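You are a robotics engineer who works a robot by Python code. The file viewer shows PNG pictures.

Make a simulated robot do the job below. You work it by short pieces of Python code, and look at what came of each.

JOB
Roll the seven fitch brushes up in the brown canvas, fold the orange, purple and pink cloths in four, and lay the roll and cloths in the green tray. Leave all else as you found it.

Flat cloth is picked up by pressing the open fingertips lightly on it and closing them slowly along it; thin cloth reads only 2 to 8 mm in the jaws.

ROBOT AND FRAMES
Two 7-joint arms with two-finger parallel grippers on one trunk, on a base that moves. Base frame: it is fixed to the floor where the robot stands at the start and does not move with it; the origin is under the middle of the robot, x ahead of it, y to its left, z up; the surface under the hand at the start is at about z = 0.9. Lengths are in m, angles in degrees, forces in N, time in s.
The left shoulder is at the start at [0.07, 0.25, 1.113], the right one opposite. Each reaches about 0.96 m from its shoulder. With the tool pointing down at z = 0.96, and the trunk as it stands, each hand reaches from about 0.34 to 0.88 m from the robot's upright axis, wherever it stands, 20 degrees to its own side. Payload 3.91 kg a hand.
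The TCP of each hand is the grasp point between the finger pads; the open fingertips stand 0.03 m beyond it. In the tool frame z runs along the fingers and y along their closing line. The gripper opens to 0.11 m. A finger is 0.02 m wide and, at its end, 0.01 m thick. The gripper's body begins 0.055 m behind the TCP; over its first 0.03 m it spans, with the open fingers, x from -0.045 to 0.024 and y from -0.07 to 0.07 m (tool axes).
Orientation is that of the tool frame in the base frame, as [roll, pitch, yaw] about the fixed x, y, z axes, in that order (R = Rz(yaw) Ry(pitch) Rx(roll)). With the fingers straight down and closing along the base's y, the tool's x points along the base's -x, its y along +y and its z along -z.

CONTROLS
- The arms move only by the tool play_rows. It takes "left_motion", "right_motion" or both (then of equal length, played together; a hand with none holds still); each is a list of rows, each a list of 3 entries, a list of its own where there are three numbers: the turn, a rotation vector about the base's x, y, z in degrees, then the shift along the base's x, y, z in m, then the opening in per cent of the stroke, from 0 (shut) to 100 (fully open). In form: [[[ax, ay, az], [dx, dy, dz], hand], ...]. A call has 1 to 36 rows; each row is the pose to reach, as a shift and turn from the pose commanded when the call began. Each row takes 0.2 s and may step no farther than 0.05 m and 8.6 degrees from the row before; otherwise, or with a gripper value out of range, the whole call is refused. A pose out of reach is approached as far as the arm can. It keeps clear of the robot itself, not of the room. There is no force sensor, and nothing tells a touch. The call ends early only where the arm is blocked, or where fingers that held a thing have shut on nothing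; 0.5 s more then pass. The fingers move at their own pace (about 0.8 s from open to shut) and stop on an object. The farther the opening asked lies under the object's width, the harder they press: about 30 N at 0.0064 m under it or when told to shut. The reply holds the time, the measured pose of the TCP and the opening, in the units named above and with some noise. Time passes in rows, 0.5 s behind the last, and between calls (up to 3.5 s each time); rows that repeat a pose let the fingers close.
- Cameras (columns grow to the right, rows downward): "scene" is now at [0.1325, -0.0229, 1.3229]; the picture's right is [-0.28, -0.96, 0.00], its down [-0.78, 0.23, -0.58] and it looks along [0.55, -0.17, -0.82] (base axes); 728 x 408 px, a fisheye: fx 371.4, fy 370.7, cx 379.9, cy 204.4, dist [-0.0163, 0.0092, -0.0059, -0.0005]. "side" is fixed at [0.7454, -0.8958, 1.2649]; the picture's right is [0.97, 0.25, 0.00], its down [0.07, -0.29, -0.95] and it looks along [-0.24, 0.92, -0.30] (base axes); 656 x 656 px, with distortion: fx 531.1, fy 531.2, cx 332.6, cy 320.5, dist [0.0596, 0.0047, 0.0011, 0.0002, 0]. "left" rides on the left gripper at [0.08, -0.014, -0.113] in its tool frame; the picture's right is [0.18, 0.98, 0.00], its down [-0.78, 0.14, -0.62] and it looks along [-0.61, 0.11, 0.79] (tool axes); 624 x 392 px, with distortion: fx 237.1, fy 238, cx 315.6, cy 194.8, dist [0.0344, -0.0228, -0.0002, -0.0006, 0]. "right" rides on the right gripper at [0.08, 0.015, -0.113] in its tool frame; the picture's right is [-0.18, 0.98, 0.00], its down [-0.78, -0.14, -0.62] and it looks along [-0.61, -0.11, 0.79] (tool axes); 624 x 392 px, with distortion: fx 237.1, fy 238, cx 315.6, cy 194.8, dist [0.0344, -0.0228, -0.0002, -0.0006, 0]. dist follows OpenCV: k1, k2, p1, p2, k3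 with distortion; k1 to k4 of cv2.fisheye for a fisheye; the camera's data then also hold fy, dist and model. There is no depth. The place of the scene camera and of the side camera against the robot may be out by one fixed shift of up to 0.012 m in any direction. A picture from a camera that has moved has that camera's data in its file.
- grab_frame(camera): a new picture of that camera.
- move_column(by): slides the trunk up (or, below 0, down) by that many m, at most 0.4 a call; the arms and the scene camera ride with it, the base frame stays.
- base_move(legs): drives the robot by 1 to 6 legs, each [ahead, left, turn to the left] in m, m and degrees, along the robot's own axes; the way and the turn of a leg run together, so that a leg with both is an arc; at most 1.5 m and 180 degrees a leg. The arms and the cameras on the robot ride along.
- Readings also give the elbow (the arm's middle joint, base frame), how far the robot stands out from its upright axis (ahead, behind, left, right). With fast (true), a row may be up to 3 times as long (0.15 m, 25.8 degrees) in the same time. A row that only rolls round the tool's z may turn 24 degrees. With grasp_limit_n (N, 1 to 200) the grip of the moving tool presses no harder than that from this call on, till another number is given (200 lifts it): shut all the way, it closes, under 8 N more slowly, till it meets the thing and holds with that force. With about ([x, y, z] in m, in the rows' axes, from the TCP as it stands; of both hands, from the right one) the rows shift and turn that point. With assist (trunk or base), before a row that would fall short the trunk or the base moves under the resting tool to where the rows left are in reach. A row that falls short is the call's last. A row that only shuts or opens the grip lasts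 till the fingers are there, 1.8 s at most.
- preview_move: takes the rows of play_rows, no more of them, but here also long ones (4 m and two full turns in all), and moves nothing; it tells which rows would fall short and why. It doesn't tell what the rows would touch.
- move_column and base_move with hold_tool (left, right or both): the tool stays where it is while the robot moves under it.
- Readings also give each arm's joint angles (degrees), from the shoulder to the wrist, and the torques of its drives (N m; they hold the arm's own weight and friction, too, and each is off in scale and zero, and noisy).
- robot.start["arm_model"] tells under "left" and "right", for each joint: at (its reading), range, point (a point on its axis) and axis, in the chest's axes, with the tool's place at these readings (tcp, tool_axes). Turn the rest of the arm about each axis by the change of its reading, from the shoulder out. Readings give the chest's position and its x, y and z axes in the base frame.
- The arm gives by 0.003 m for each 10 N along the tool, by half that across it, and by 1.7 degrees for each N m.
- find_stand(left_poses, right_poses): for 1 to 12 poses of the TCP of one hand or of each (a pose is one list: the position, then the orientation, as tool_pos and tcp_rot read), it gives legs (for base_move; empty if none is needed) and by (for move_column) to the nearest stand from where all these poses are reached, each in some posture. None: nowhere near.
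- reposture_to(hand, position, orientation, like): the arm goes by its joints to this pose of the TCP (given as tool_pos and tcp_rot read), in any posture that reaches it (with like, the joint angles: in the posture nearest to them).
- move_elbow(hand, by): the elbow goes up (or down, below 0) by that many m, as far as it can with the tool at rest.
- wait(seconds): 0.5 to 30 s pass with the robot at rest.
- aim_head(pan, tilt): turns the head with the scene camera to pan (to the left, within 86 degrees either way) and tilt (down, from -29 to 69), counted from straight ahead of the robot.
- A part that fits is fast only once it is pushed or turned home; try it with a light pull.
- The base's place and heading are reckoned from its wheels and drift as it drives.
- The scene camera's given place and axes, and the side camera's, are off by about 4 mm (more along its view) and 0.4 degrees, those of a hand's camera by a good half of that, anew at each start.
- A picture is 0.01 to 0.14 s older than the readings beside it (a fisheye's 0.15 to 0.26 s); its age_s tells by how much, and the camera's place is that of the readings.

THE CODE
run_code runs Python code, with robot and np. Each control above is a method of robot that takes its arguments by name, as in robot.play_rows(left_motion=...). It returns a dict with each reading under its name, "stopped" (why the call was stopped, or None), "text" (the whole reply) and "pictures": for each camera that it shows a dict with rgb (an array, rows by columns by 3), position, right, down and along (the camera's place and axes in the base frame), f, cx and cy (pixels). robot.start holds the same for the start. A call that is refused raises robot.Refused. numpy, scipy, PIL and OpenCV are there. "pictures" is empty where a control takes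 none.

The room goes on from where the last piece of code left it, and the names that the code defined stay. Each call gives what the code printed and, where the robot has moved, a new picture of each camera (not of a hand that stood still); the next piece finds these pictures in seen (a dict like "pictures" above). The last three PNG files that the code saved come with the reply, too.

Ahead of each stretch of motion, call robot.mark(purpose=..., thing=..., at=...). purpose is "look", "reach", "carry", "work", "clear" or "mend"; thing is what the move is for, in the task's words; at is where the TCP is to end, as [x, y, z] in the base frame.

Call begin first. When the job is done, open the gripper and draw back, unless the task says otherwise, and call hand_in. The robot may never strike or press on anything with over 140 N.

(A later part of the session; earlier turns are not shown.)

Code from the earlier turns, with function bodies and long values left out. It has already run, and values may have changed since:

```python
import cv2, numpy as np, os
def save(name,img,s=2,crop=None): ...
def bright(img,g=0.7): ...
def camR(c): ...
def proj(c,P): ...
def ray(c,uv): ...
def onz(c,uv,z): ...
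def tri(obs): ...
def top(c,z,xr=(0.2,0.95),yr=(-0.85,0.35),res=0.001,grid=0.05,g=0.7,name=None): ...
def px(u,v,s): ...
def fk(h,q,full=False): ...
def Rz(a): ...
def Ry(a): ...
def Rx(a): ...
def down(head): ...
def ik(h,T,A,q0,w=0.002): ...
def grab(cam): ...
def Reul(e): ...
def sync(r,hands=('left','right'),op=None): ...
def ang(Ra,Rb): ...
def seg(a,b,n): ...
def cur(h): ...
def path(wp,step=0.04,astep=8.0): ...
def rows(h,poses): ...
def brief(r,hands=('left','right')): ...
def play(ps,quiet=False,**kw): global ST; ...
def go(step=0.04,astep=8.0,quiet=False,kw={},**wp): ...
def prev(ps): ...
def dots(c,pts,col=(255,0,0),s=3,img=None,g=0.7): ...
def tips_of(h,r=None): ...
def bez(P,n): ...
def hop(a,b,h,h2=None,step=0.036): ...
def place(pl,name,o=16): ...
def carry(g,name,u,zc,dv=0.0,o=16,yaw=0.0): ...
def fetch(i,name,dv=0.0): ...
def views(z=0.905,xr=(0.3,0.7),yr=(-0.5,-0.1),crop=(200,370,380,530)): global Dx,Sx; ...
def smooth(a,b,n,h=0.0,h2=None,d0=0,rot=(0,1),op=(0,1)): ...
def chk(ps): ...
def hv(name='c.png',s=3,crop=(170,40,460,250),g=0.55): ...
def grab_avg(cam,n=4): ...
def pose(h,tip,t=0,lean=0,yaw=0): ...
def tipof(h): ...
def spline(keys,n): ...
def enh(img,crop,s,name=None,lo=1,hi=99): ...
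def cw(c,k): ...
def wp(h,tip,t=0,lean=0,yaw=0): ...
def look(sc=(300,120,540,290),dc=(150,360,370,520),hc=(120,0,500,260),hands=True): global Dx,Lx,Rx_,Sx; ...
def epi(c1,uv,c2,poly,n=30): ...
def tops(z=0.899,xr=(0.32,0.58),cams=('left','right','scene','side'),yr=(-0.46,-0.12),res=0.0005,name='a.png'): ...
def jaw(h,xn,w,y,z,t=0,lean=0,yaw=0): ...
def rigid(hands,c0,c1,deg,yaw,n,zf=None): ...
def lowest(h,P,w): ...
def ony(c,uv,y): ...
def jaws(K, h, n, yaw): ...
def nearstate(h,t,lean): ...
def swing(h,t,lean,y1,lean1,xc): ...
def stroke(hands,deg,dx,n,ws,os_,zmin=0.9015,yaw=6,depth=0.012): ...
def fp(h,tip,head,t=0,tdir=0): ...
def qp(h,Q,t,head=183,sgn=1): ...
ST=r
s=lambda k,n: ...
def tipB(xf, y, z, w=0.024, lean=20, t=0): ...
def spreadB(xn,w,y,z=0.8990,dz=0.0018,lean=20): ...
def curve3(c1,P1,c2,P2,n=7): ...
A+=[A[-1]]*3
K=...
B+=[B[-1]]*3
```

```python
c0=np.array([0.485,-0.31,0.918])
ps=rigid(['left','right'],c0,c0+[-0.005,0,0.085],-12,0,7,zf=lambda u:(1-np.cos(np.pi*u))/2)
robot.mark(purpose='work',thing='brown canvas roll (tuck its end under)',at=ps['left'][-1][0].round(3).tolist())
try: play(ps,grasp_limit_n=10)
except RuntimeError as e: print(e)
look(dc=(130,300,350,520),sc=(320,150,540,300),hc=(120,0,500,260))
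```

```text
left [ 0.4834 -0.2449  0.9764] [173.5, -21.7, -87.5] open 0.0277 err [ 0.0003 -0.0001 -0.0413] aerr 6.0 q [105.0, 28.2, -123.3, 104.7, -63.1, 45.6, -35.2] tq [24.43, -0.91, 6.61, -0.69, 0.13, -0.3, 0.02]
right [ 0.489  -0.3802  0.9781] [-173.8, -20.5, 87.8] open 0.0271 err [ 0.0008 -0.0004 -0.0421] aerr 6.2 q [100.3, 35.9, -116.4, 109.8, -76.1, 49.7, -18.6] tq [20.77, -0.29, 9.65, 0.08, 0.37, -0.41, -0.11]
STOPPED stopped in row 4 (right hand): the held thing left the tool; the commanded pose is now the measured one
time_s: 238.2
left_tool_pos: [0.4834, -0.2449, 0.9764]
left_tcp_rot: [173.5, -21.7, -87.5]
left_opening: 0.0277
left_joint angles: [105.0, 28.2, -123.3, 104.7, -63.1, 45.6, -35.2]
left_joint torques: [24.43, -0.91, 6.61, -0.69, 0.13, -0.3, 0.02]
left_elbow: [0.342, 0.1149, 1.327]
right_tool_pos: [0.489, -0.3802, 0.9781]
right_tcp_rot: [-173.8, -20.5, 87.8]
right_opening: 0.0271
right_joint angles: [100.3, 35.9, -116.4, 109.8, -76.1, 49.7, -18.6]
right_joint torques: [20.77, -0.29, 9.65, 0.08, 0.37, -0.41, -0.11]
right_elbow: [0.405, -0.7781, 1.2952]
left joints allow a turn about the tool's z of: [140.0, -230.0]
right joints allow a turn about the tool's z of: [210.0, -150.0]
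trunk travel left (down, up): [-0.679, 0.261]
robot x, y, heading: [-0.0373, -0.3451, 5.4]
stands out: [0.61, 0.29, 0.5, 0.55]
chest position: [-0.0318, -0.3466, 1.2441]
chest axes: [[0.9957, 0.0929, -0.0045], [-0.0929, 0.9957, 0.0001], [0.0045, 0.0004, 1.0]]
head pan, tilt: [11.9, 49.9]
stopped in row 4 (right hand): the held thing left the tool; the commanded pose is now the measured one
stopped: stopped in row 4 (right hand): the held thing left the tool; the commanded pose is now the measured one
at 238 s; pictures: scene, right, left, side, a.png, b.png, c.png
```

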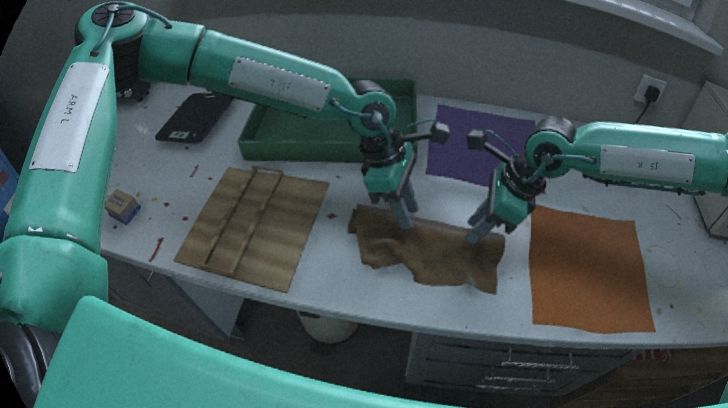

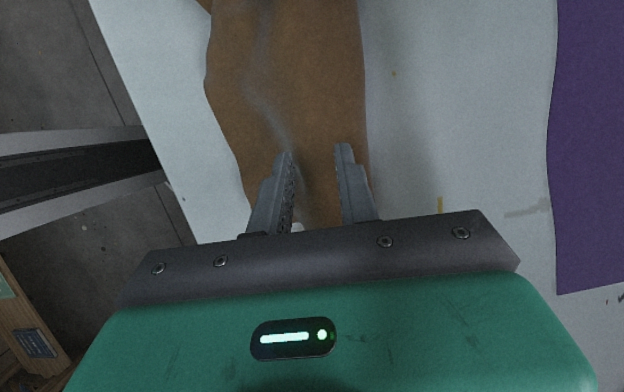

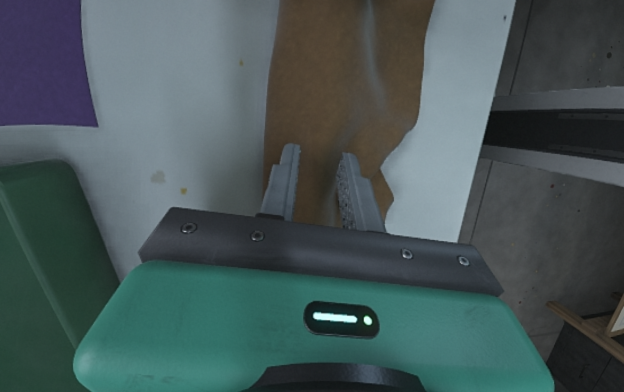

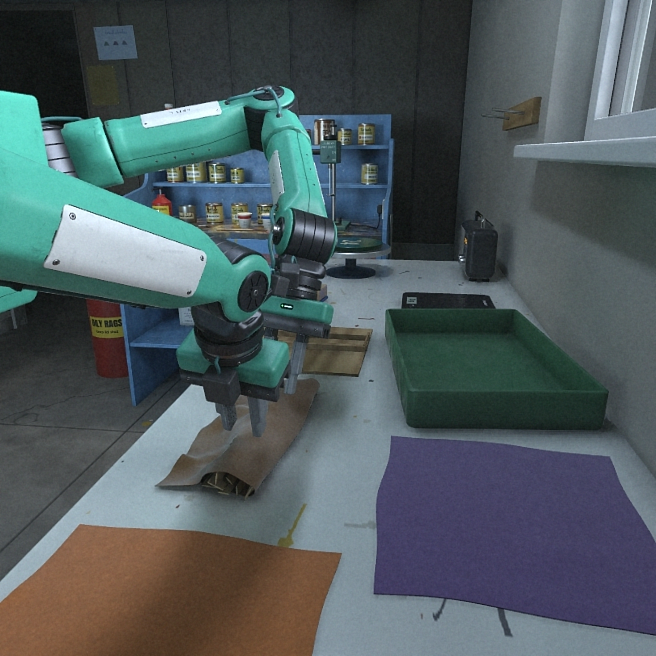

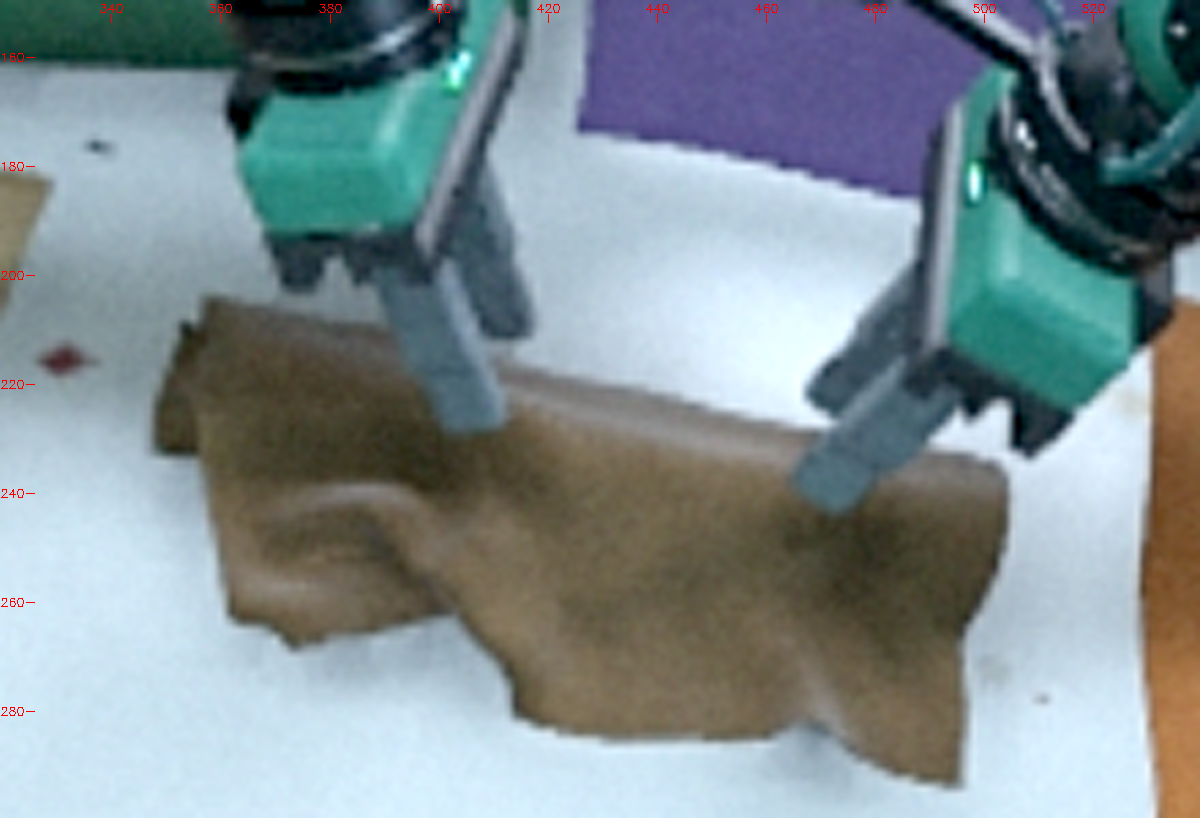

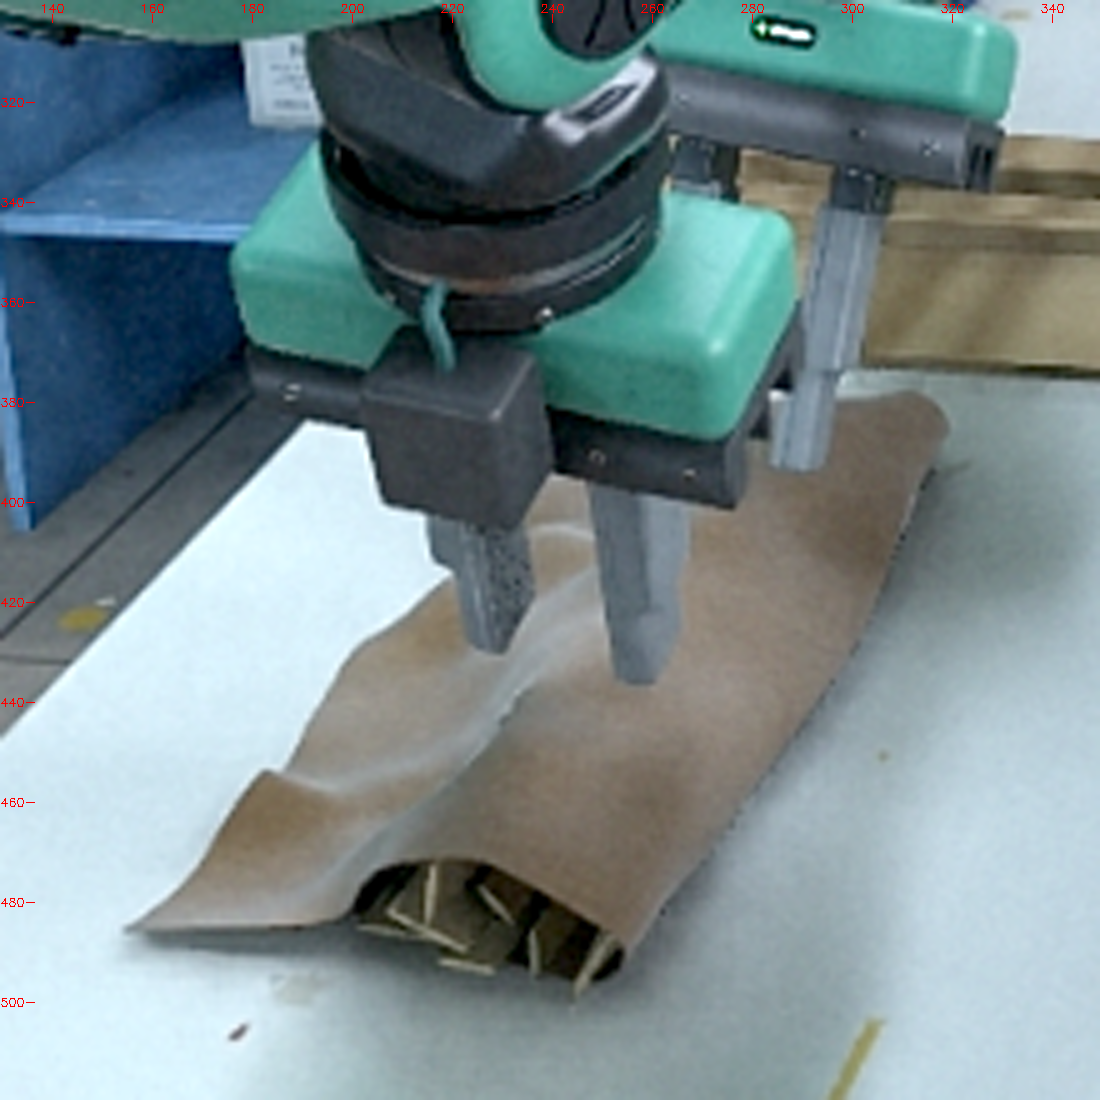

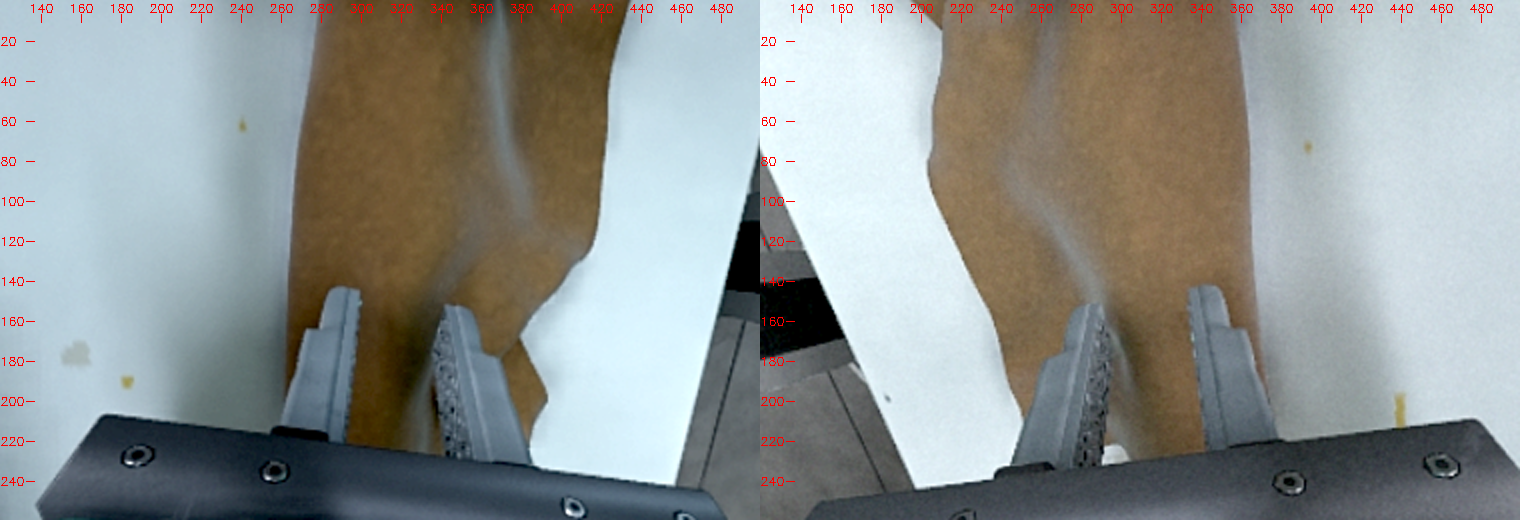

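```python
tops(z=0.908,xr=(0.37,0.56),yr=(-0.46,-0.13),name='a.png')
Dx=grab_avg('side',8); Dw=cw(Dx,'side')
enh(Dx['rgb'],(150,450,270,510),10,'b.png',hi=75)
for uv in [(200,483),(218,471),(254,490),(154,485)]: print(ony(Dw,uv,-0.432).round(3))
```

```text
[ 0.453 -0.432  0.912]
[ 0.476 -0.432  0.93 ]
[ 0.518 -0.432  0.913]
[ 0.395 -0.432  0.9  ]
at 238 s; pictures: a.png, b.png
```

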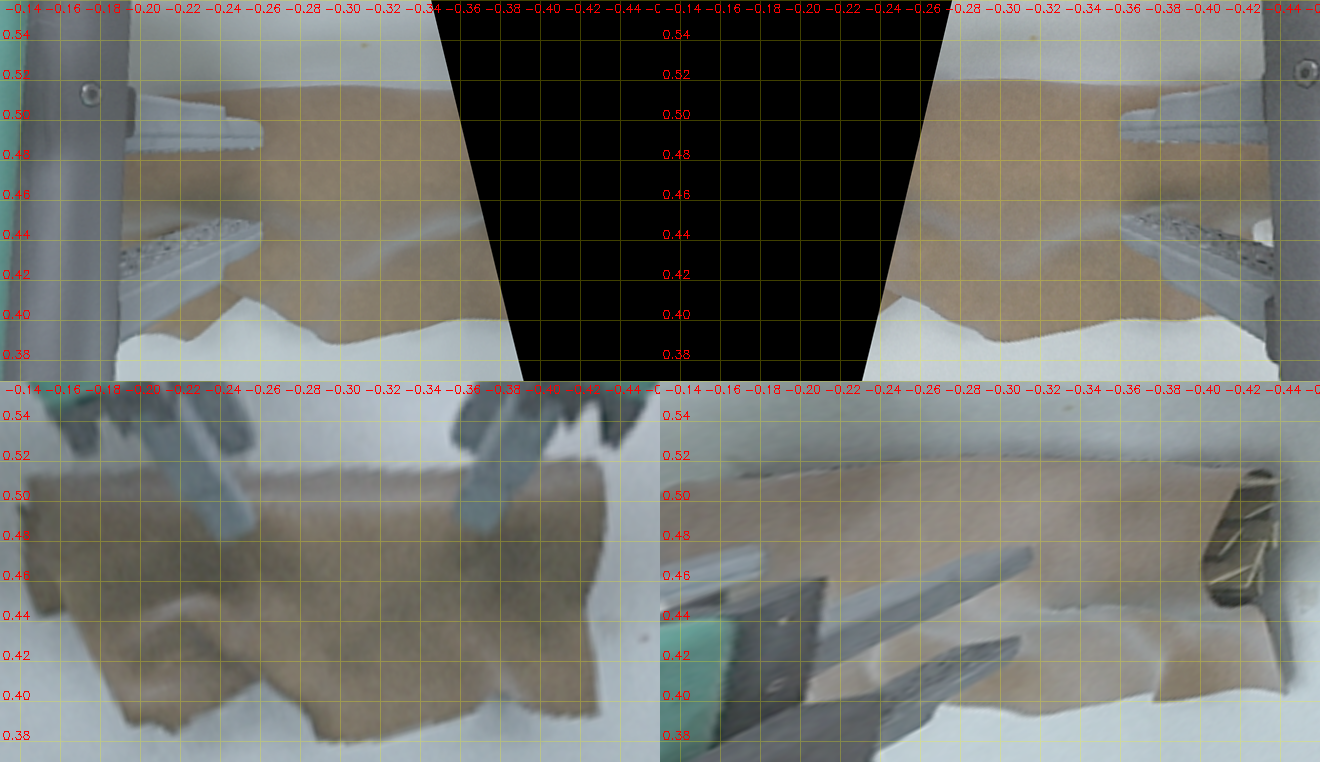

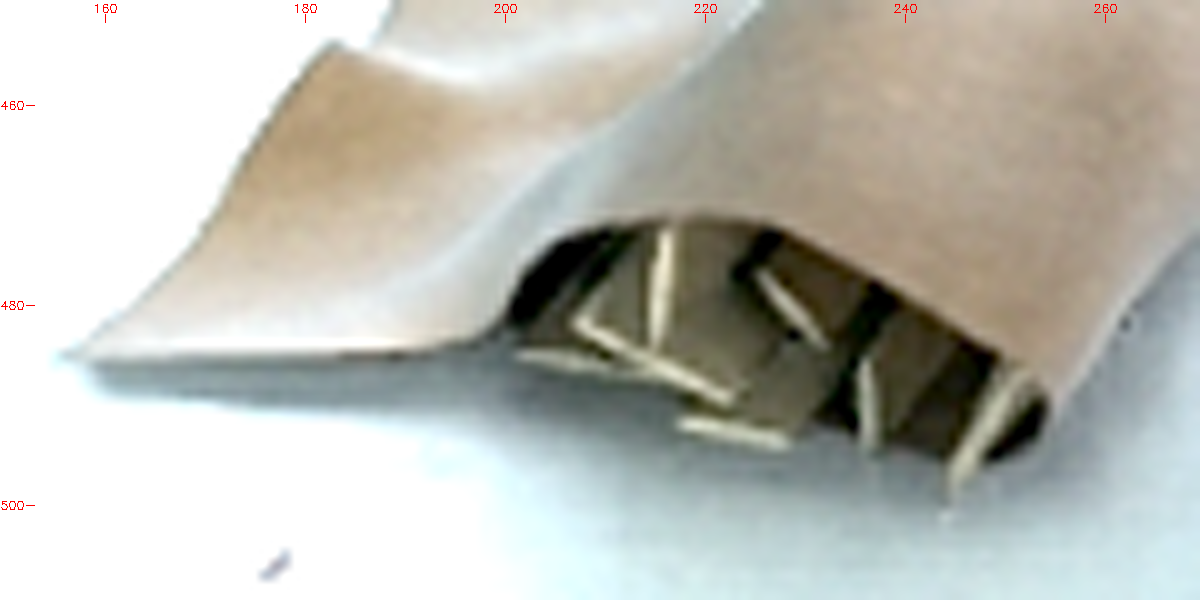

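```python
ps={}
for h,y0,y in (('left',-0.254,-0.238),('right',-0.364,-0.366)):
    p0=jaw(h,0.446,0.082,y,0.9045,-2.5,17,0)
    P=smooth(cur(h),p0,8,0.0,0.035,op=(0,0.5))
    for w,xn in zip(np.linspace(0.082,0.03,9)[1:],np.linspace(0.446,0.459,9)[1:]):
        P.append(jaw(h,xn,w,y,0.9045,-np.degrees(np.arcsin(0.0034/w)),17,0))
    e=P[-1]; P+=[(e[0],e[1],18),(e[0],e[1],8),(e[0],e[1],0),(e[0],e[1],0)]
    ps[h]=P
chk(ps); print(lowest('left',ps['left'][7],0.082),lowest('left',ps['left'][15],0.03))
robot.mark(purpose='mend',thing='brown canvas roll (grip it lower)',at=ps['left'][-1][0].round(3).tolist())
try: play(ps,grasp_limit_n=14)
except RuntimeError as e: print(e)
look(dc=(130,300,350,520),sc=(320,150,540,300),hc=(120,0,500,260))
```

```text
left 20 max step 0.008 max turn 1.2
right 20 max step 0.007 max turn 1.2
[0.8976, 0.9699] [0.8971, 0.9678]
left [ 0.476  -0.2299  0.933 ] [173.0, -17.1, -88.0] open 0.0329 err [-0.0012 -0.0007  0.0017] aerr 0.3 q [102.6, 26.5, -126.7, 103.6, -67.4, 45.5, -33.6] tq [22.51, 0.29, 5.58, -0.82, -0.27, -0.32, -0.04]
right [ 0.4813 -0.3811  0.9352] [-172.9, -17.1, 87.6] open 0.0335 err [-0.0009 -0.0003  0.0019] aerr 0.5 q [97.0, 33.3, -118.6, 108.1, -79.8, 49.4, -16.4] tq [19.04, 0.29, 8.09, 0.47, 0.04, -0.14, -0.26]
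at 244 s; pictures: scene, right, left, side, a.png, b.png, c.png
```

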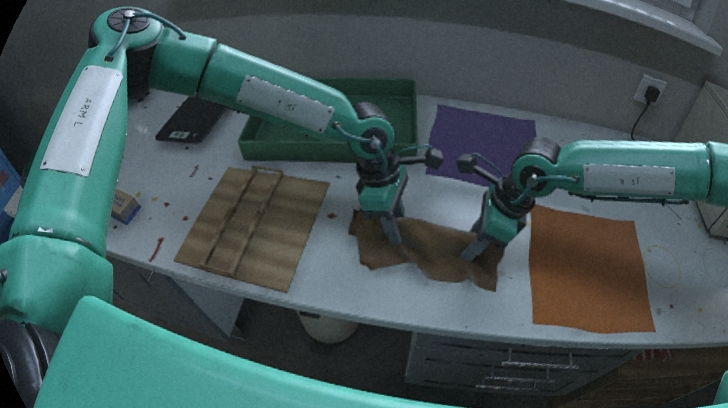

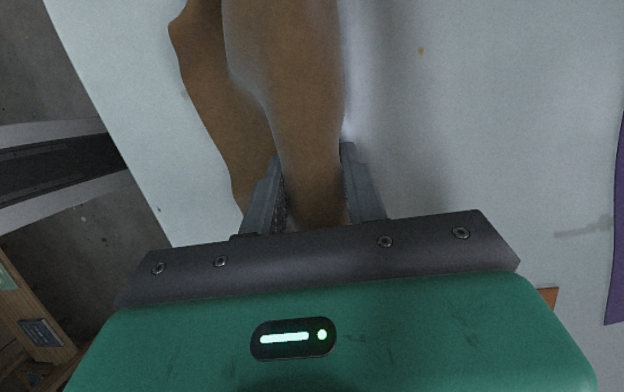

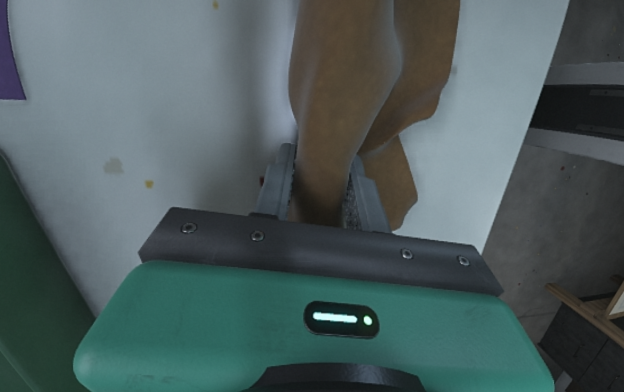

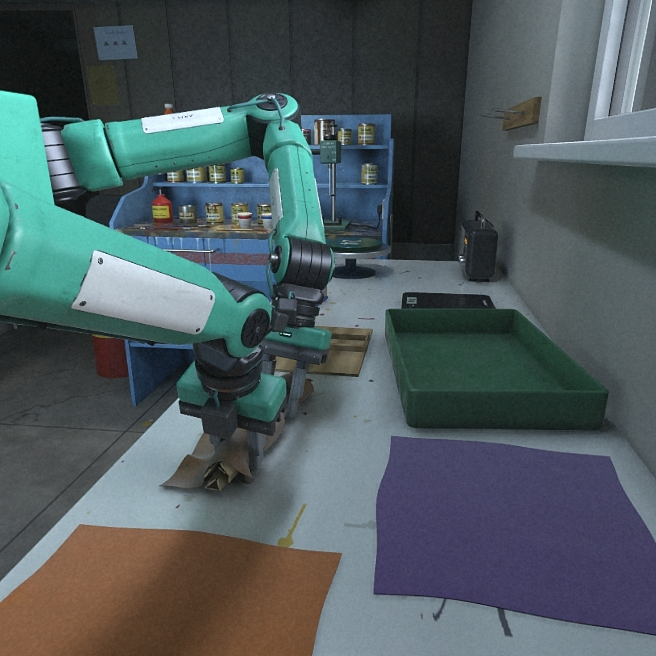

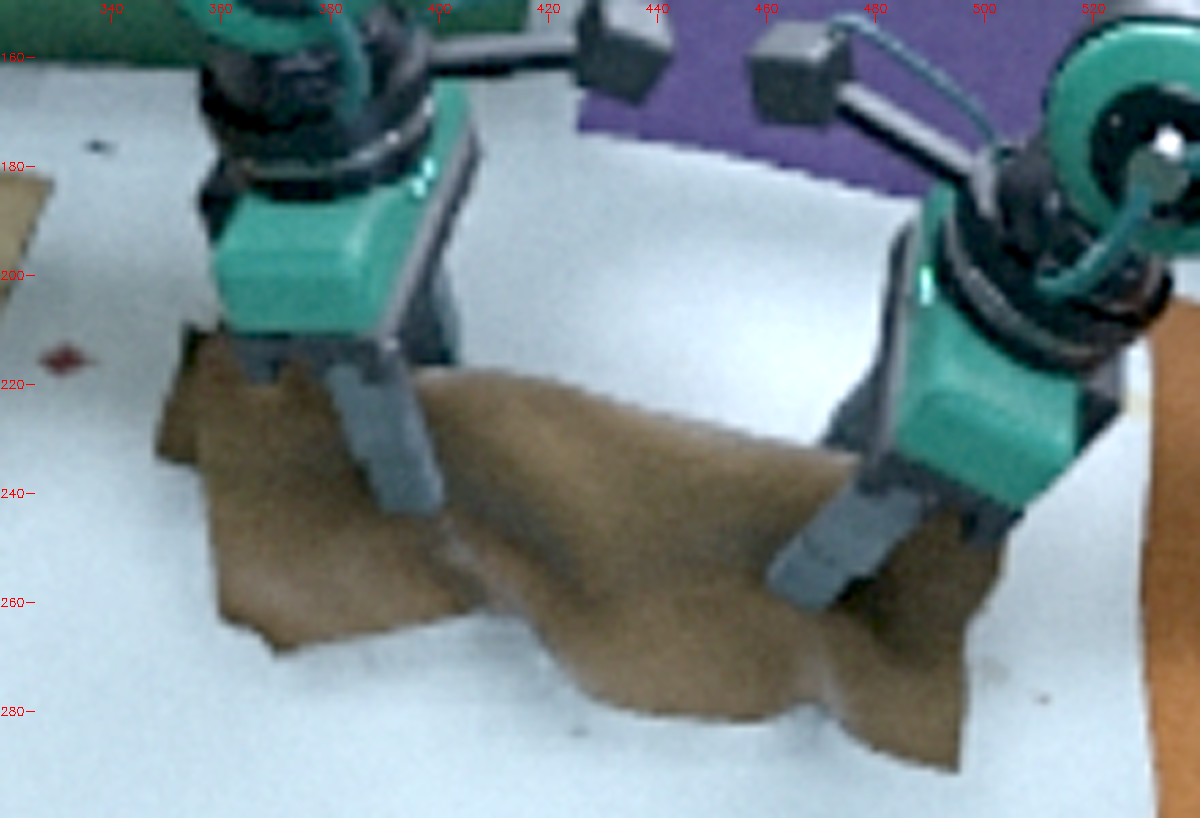

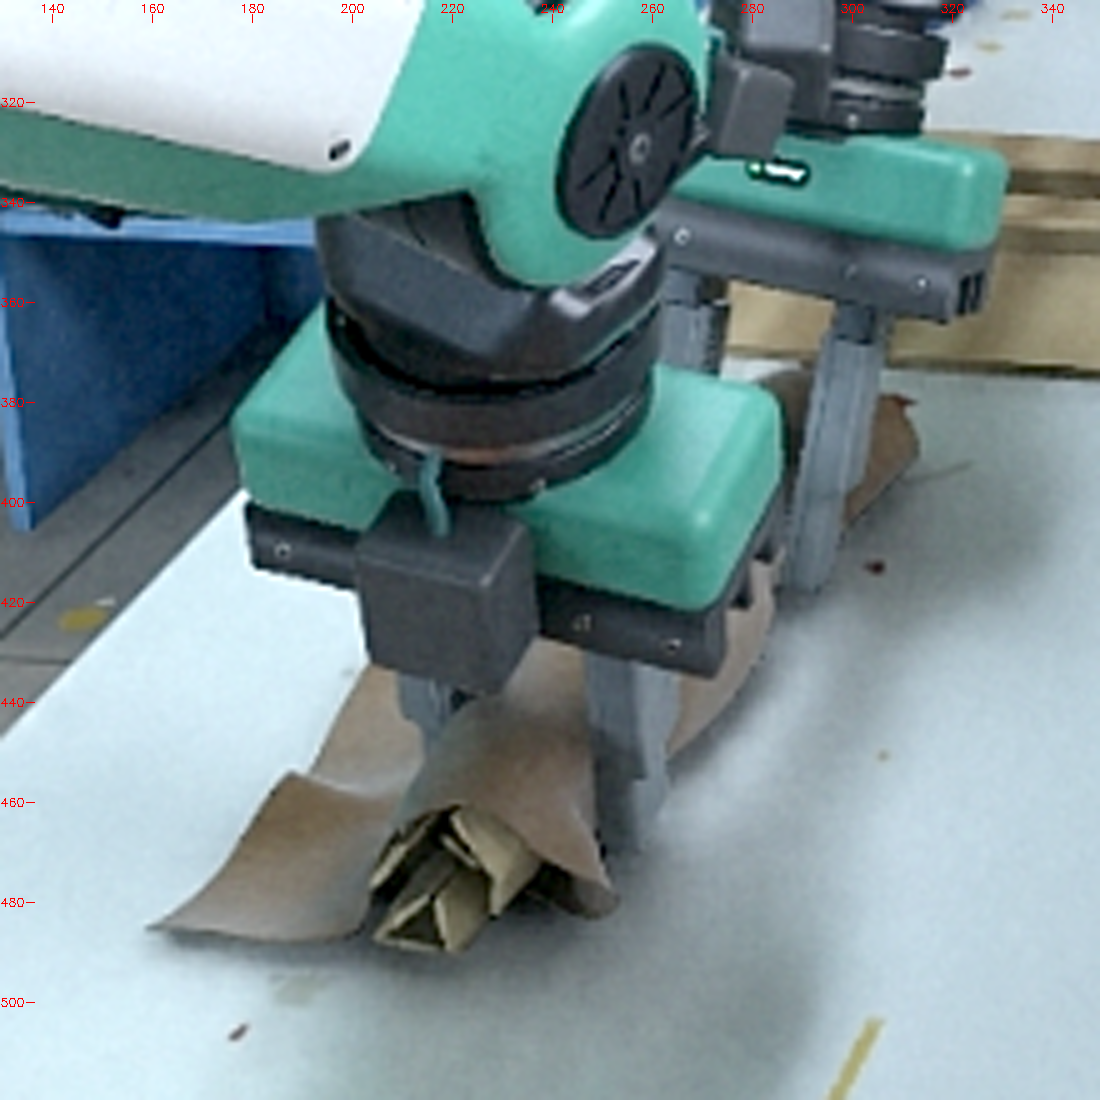

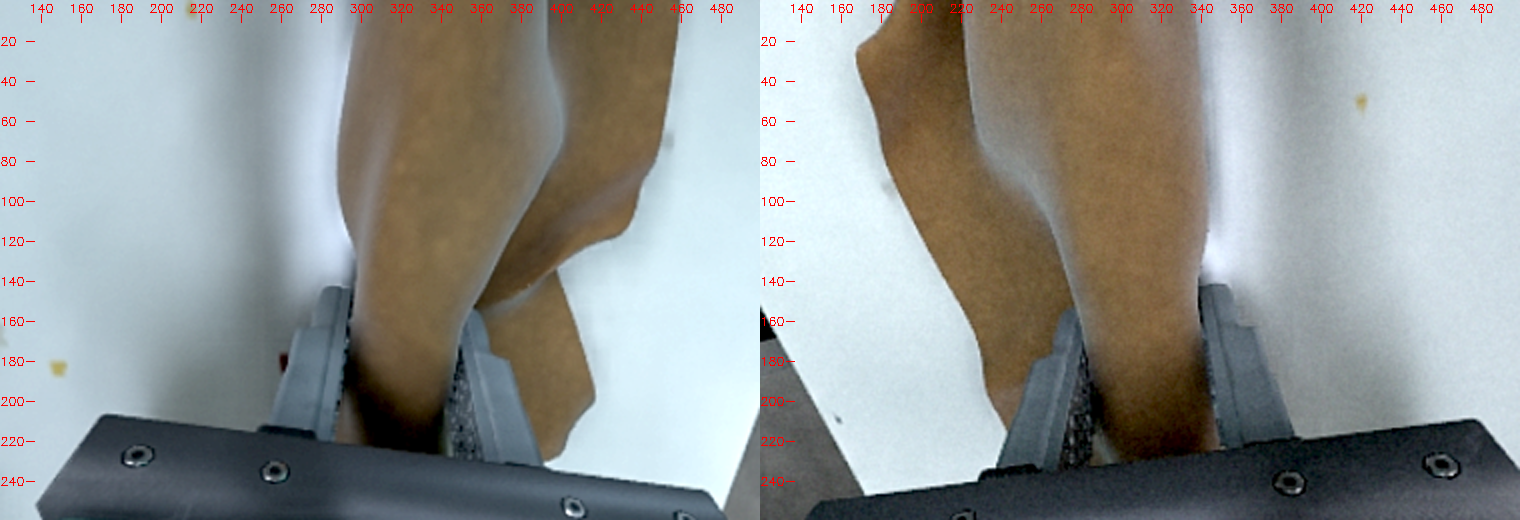

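```python
c0=np.array([0.475,-0.31,0.918])
ps=rigid(['left','right'],c0,c0+[0,0,0.03],0,0,7,zf=lambda u:u**1.5)
robot.mark(purpose='work',thing='brown canvas roll (tuck its end under)',at=ps['left'][-1][0].round(3).tolist())
try: play(ps)
except RuntimeError as e: print(e)
look(dc=(130,300,350,520),sc=(320,150,540,300),hc=(120,0,500,260))
```

```text
left [ 0.4771 -0.2297  0.9612] [172.9, -16.8, -87.8] open 0.0211 err [-0.0001 -0.0005 -0.0001] aerr 0.3 q [105.8, 27.1, -126.1, 104.9, -65.1, 47.3, -33.5] tq [23.97, -0.31, 7.76, -0.97, 0.27, -0.28, -0.1]
right [ 0.4821 -0.3811  0.9636] [-173.2, -16.8, 88.0] open 0.0217 err [-0.0001 -0.0003  0.0003] aerr 0.1 q [100.2, 33.8, -118.1, 109.5, -77.4, 51.2, -16.5] tq [20.5, -1.25, 9.57, 0.3, 0.39, -0.54, -0.11]
at 247 s; pictures: scene, right, left, side, a.png, b.png, c.png
```

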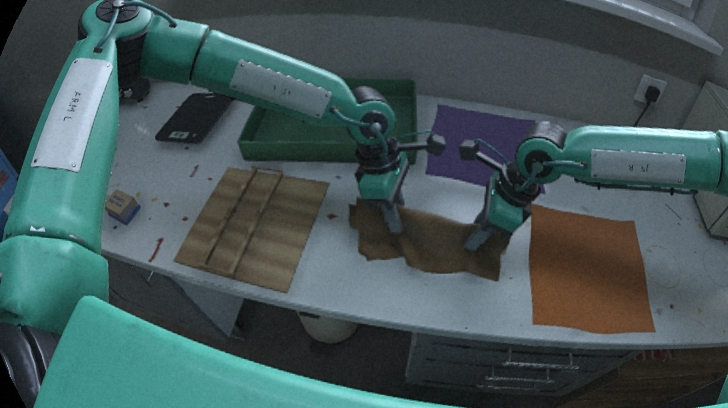

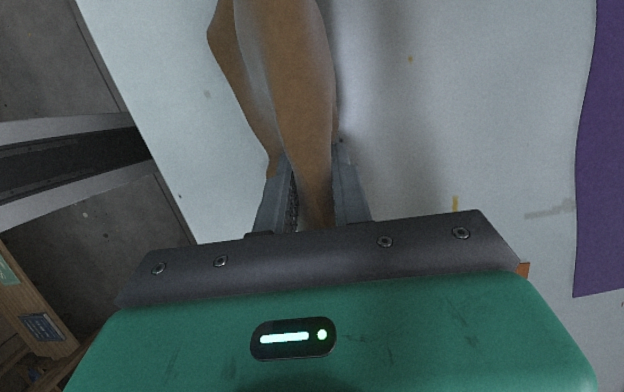

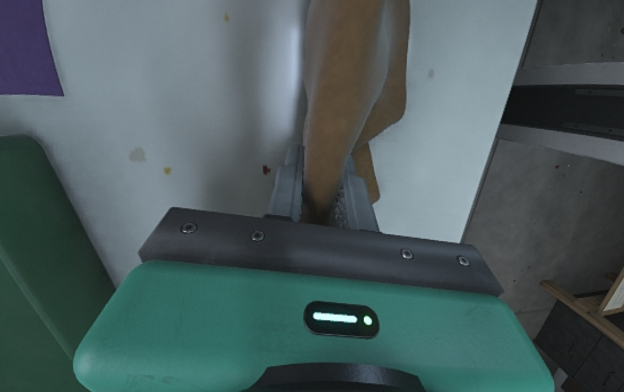

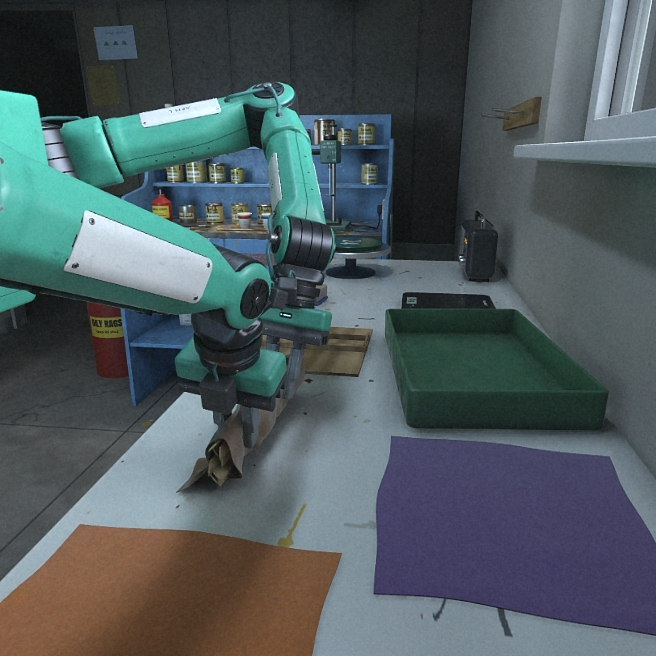

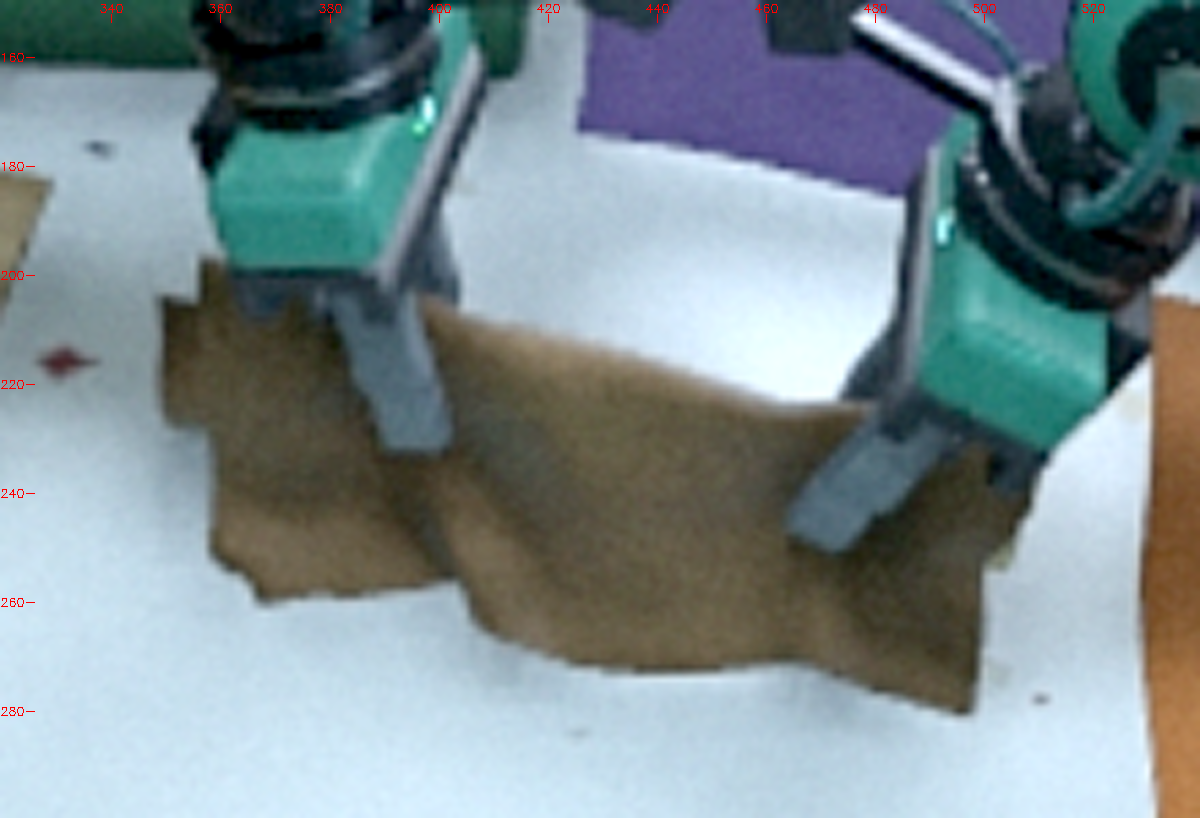

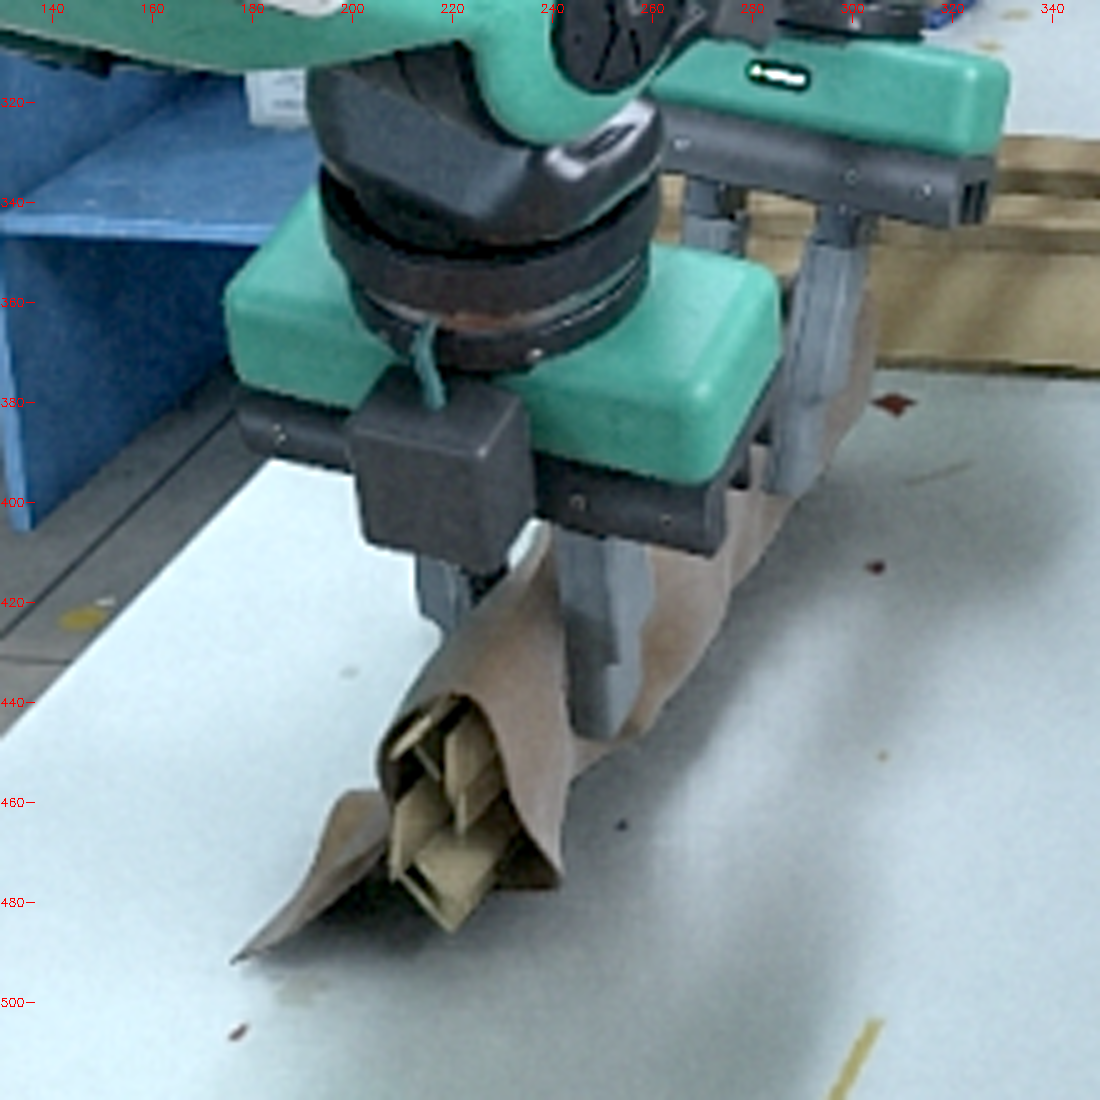

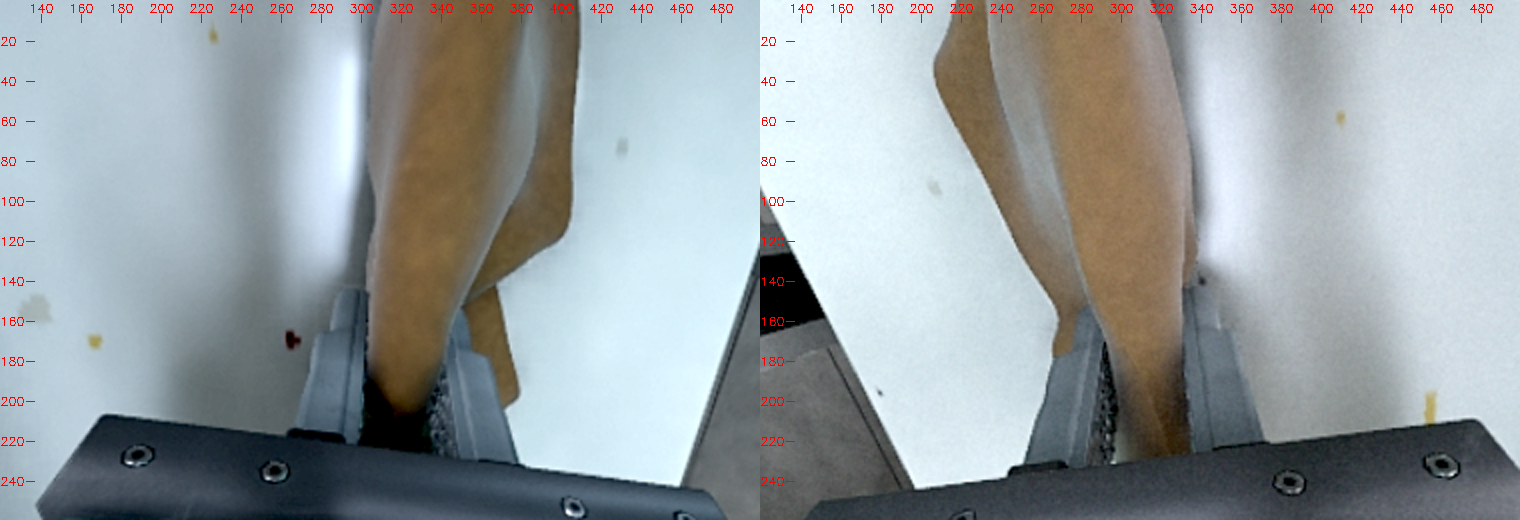

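```python
c0=np.array([0.475,-0.31,0.942])
ps=rigid(['left','right'],c0,c0+[0.01,0,0.052],24,0,7,zf=lambda u:(1-np.cos(np.pi*u))/2); chk(ps)
robot.mark(purpose='work',thing='brown canvas roll (tuck its end under)',at=ps['left'][-1][0].round(3).tolist())
try: play(ps)
except RuntimeError as e: print(e)
look(dc=(130,300,350,520),sc=(320,140,540,290),hc=(120,0,500,260))
```

```text
left 7 max step 0.011 max turn 3.4
right 7 max step 0.011 max turn 3.4
left [ 0.4788 -0.2295  1.0121] [-161.7, -16.0, -95.2] open 0.0157 err [-0.0003 -0.0003 -0.0004] aerr 0.2 q [112.6, 31.3, -126.0, 119.7, -102.3, 40.7, -5.4] tq [22.88, -0.42, 6.99, -0.72, -0.25, -0.35, -0.05]
right [ 0.4841 -0.3809  1.0143] [161.9, -16.3, 95.2] open 0.0139 err [-0.     -0.0001 -0.0002] aerr 0.2 q [109.5, 34.5, -121.7, 123.0, -109.0, 48.4, 8.5] tq [19.61, -1.57, 9.19, -0.36, -0.14, -0.33, -0.05]
at 251 s; pictures: scene, right, left, side, a.png, b.png, c.png
```

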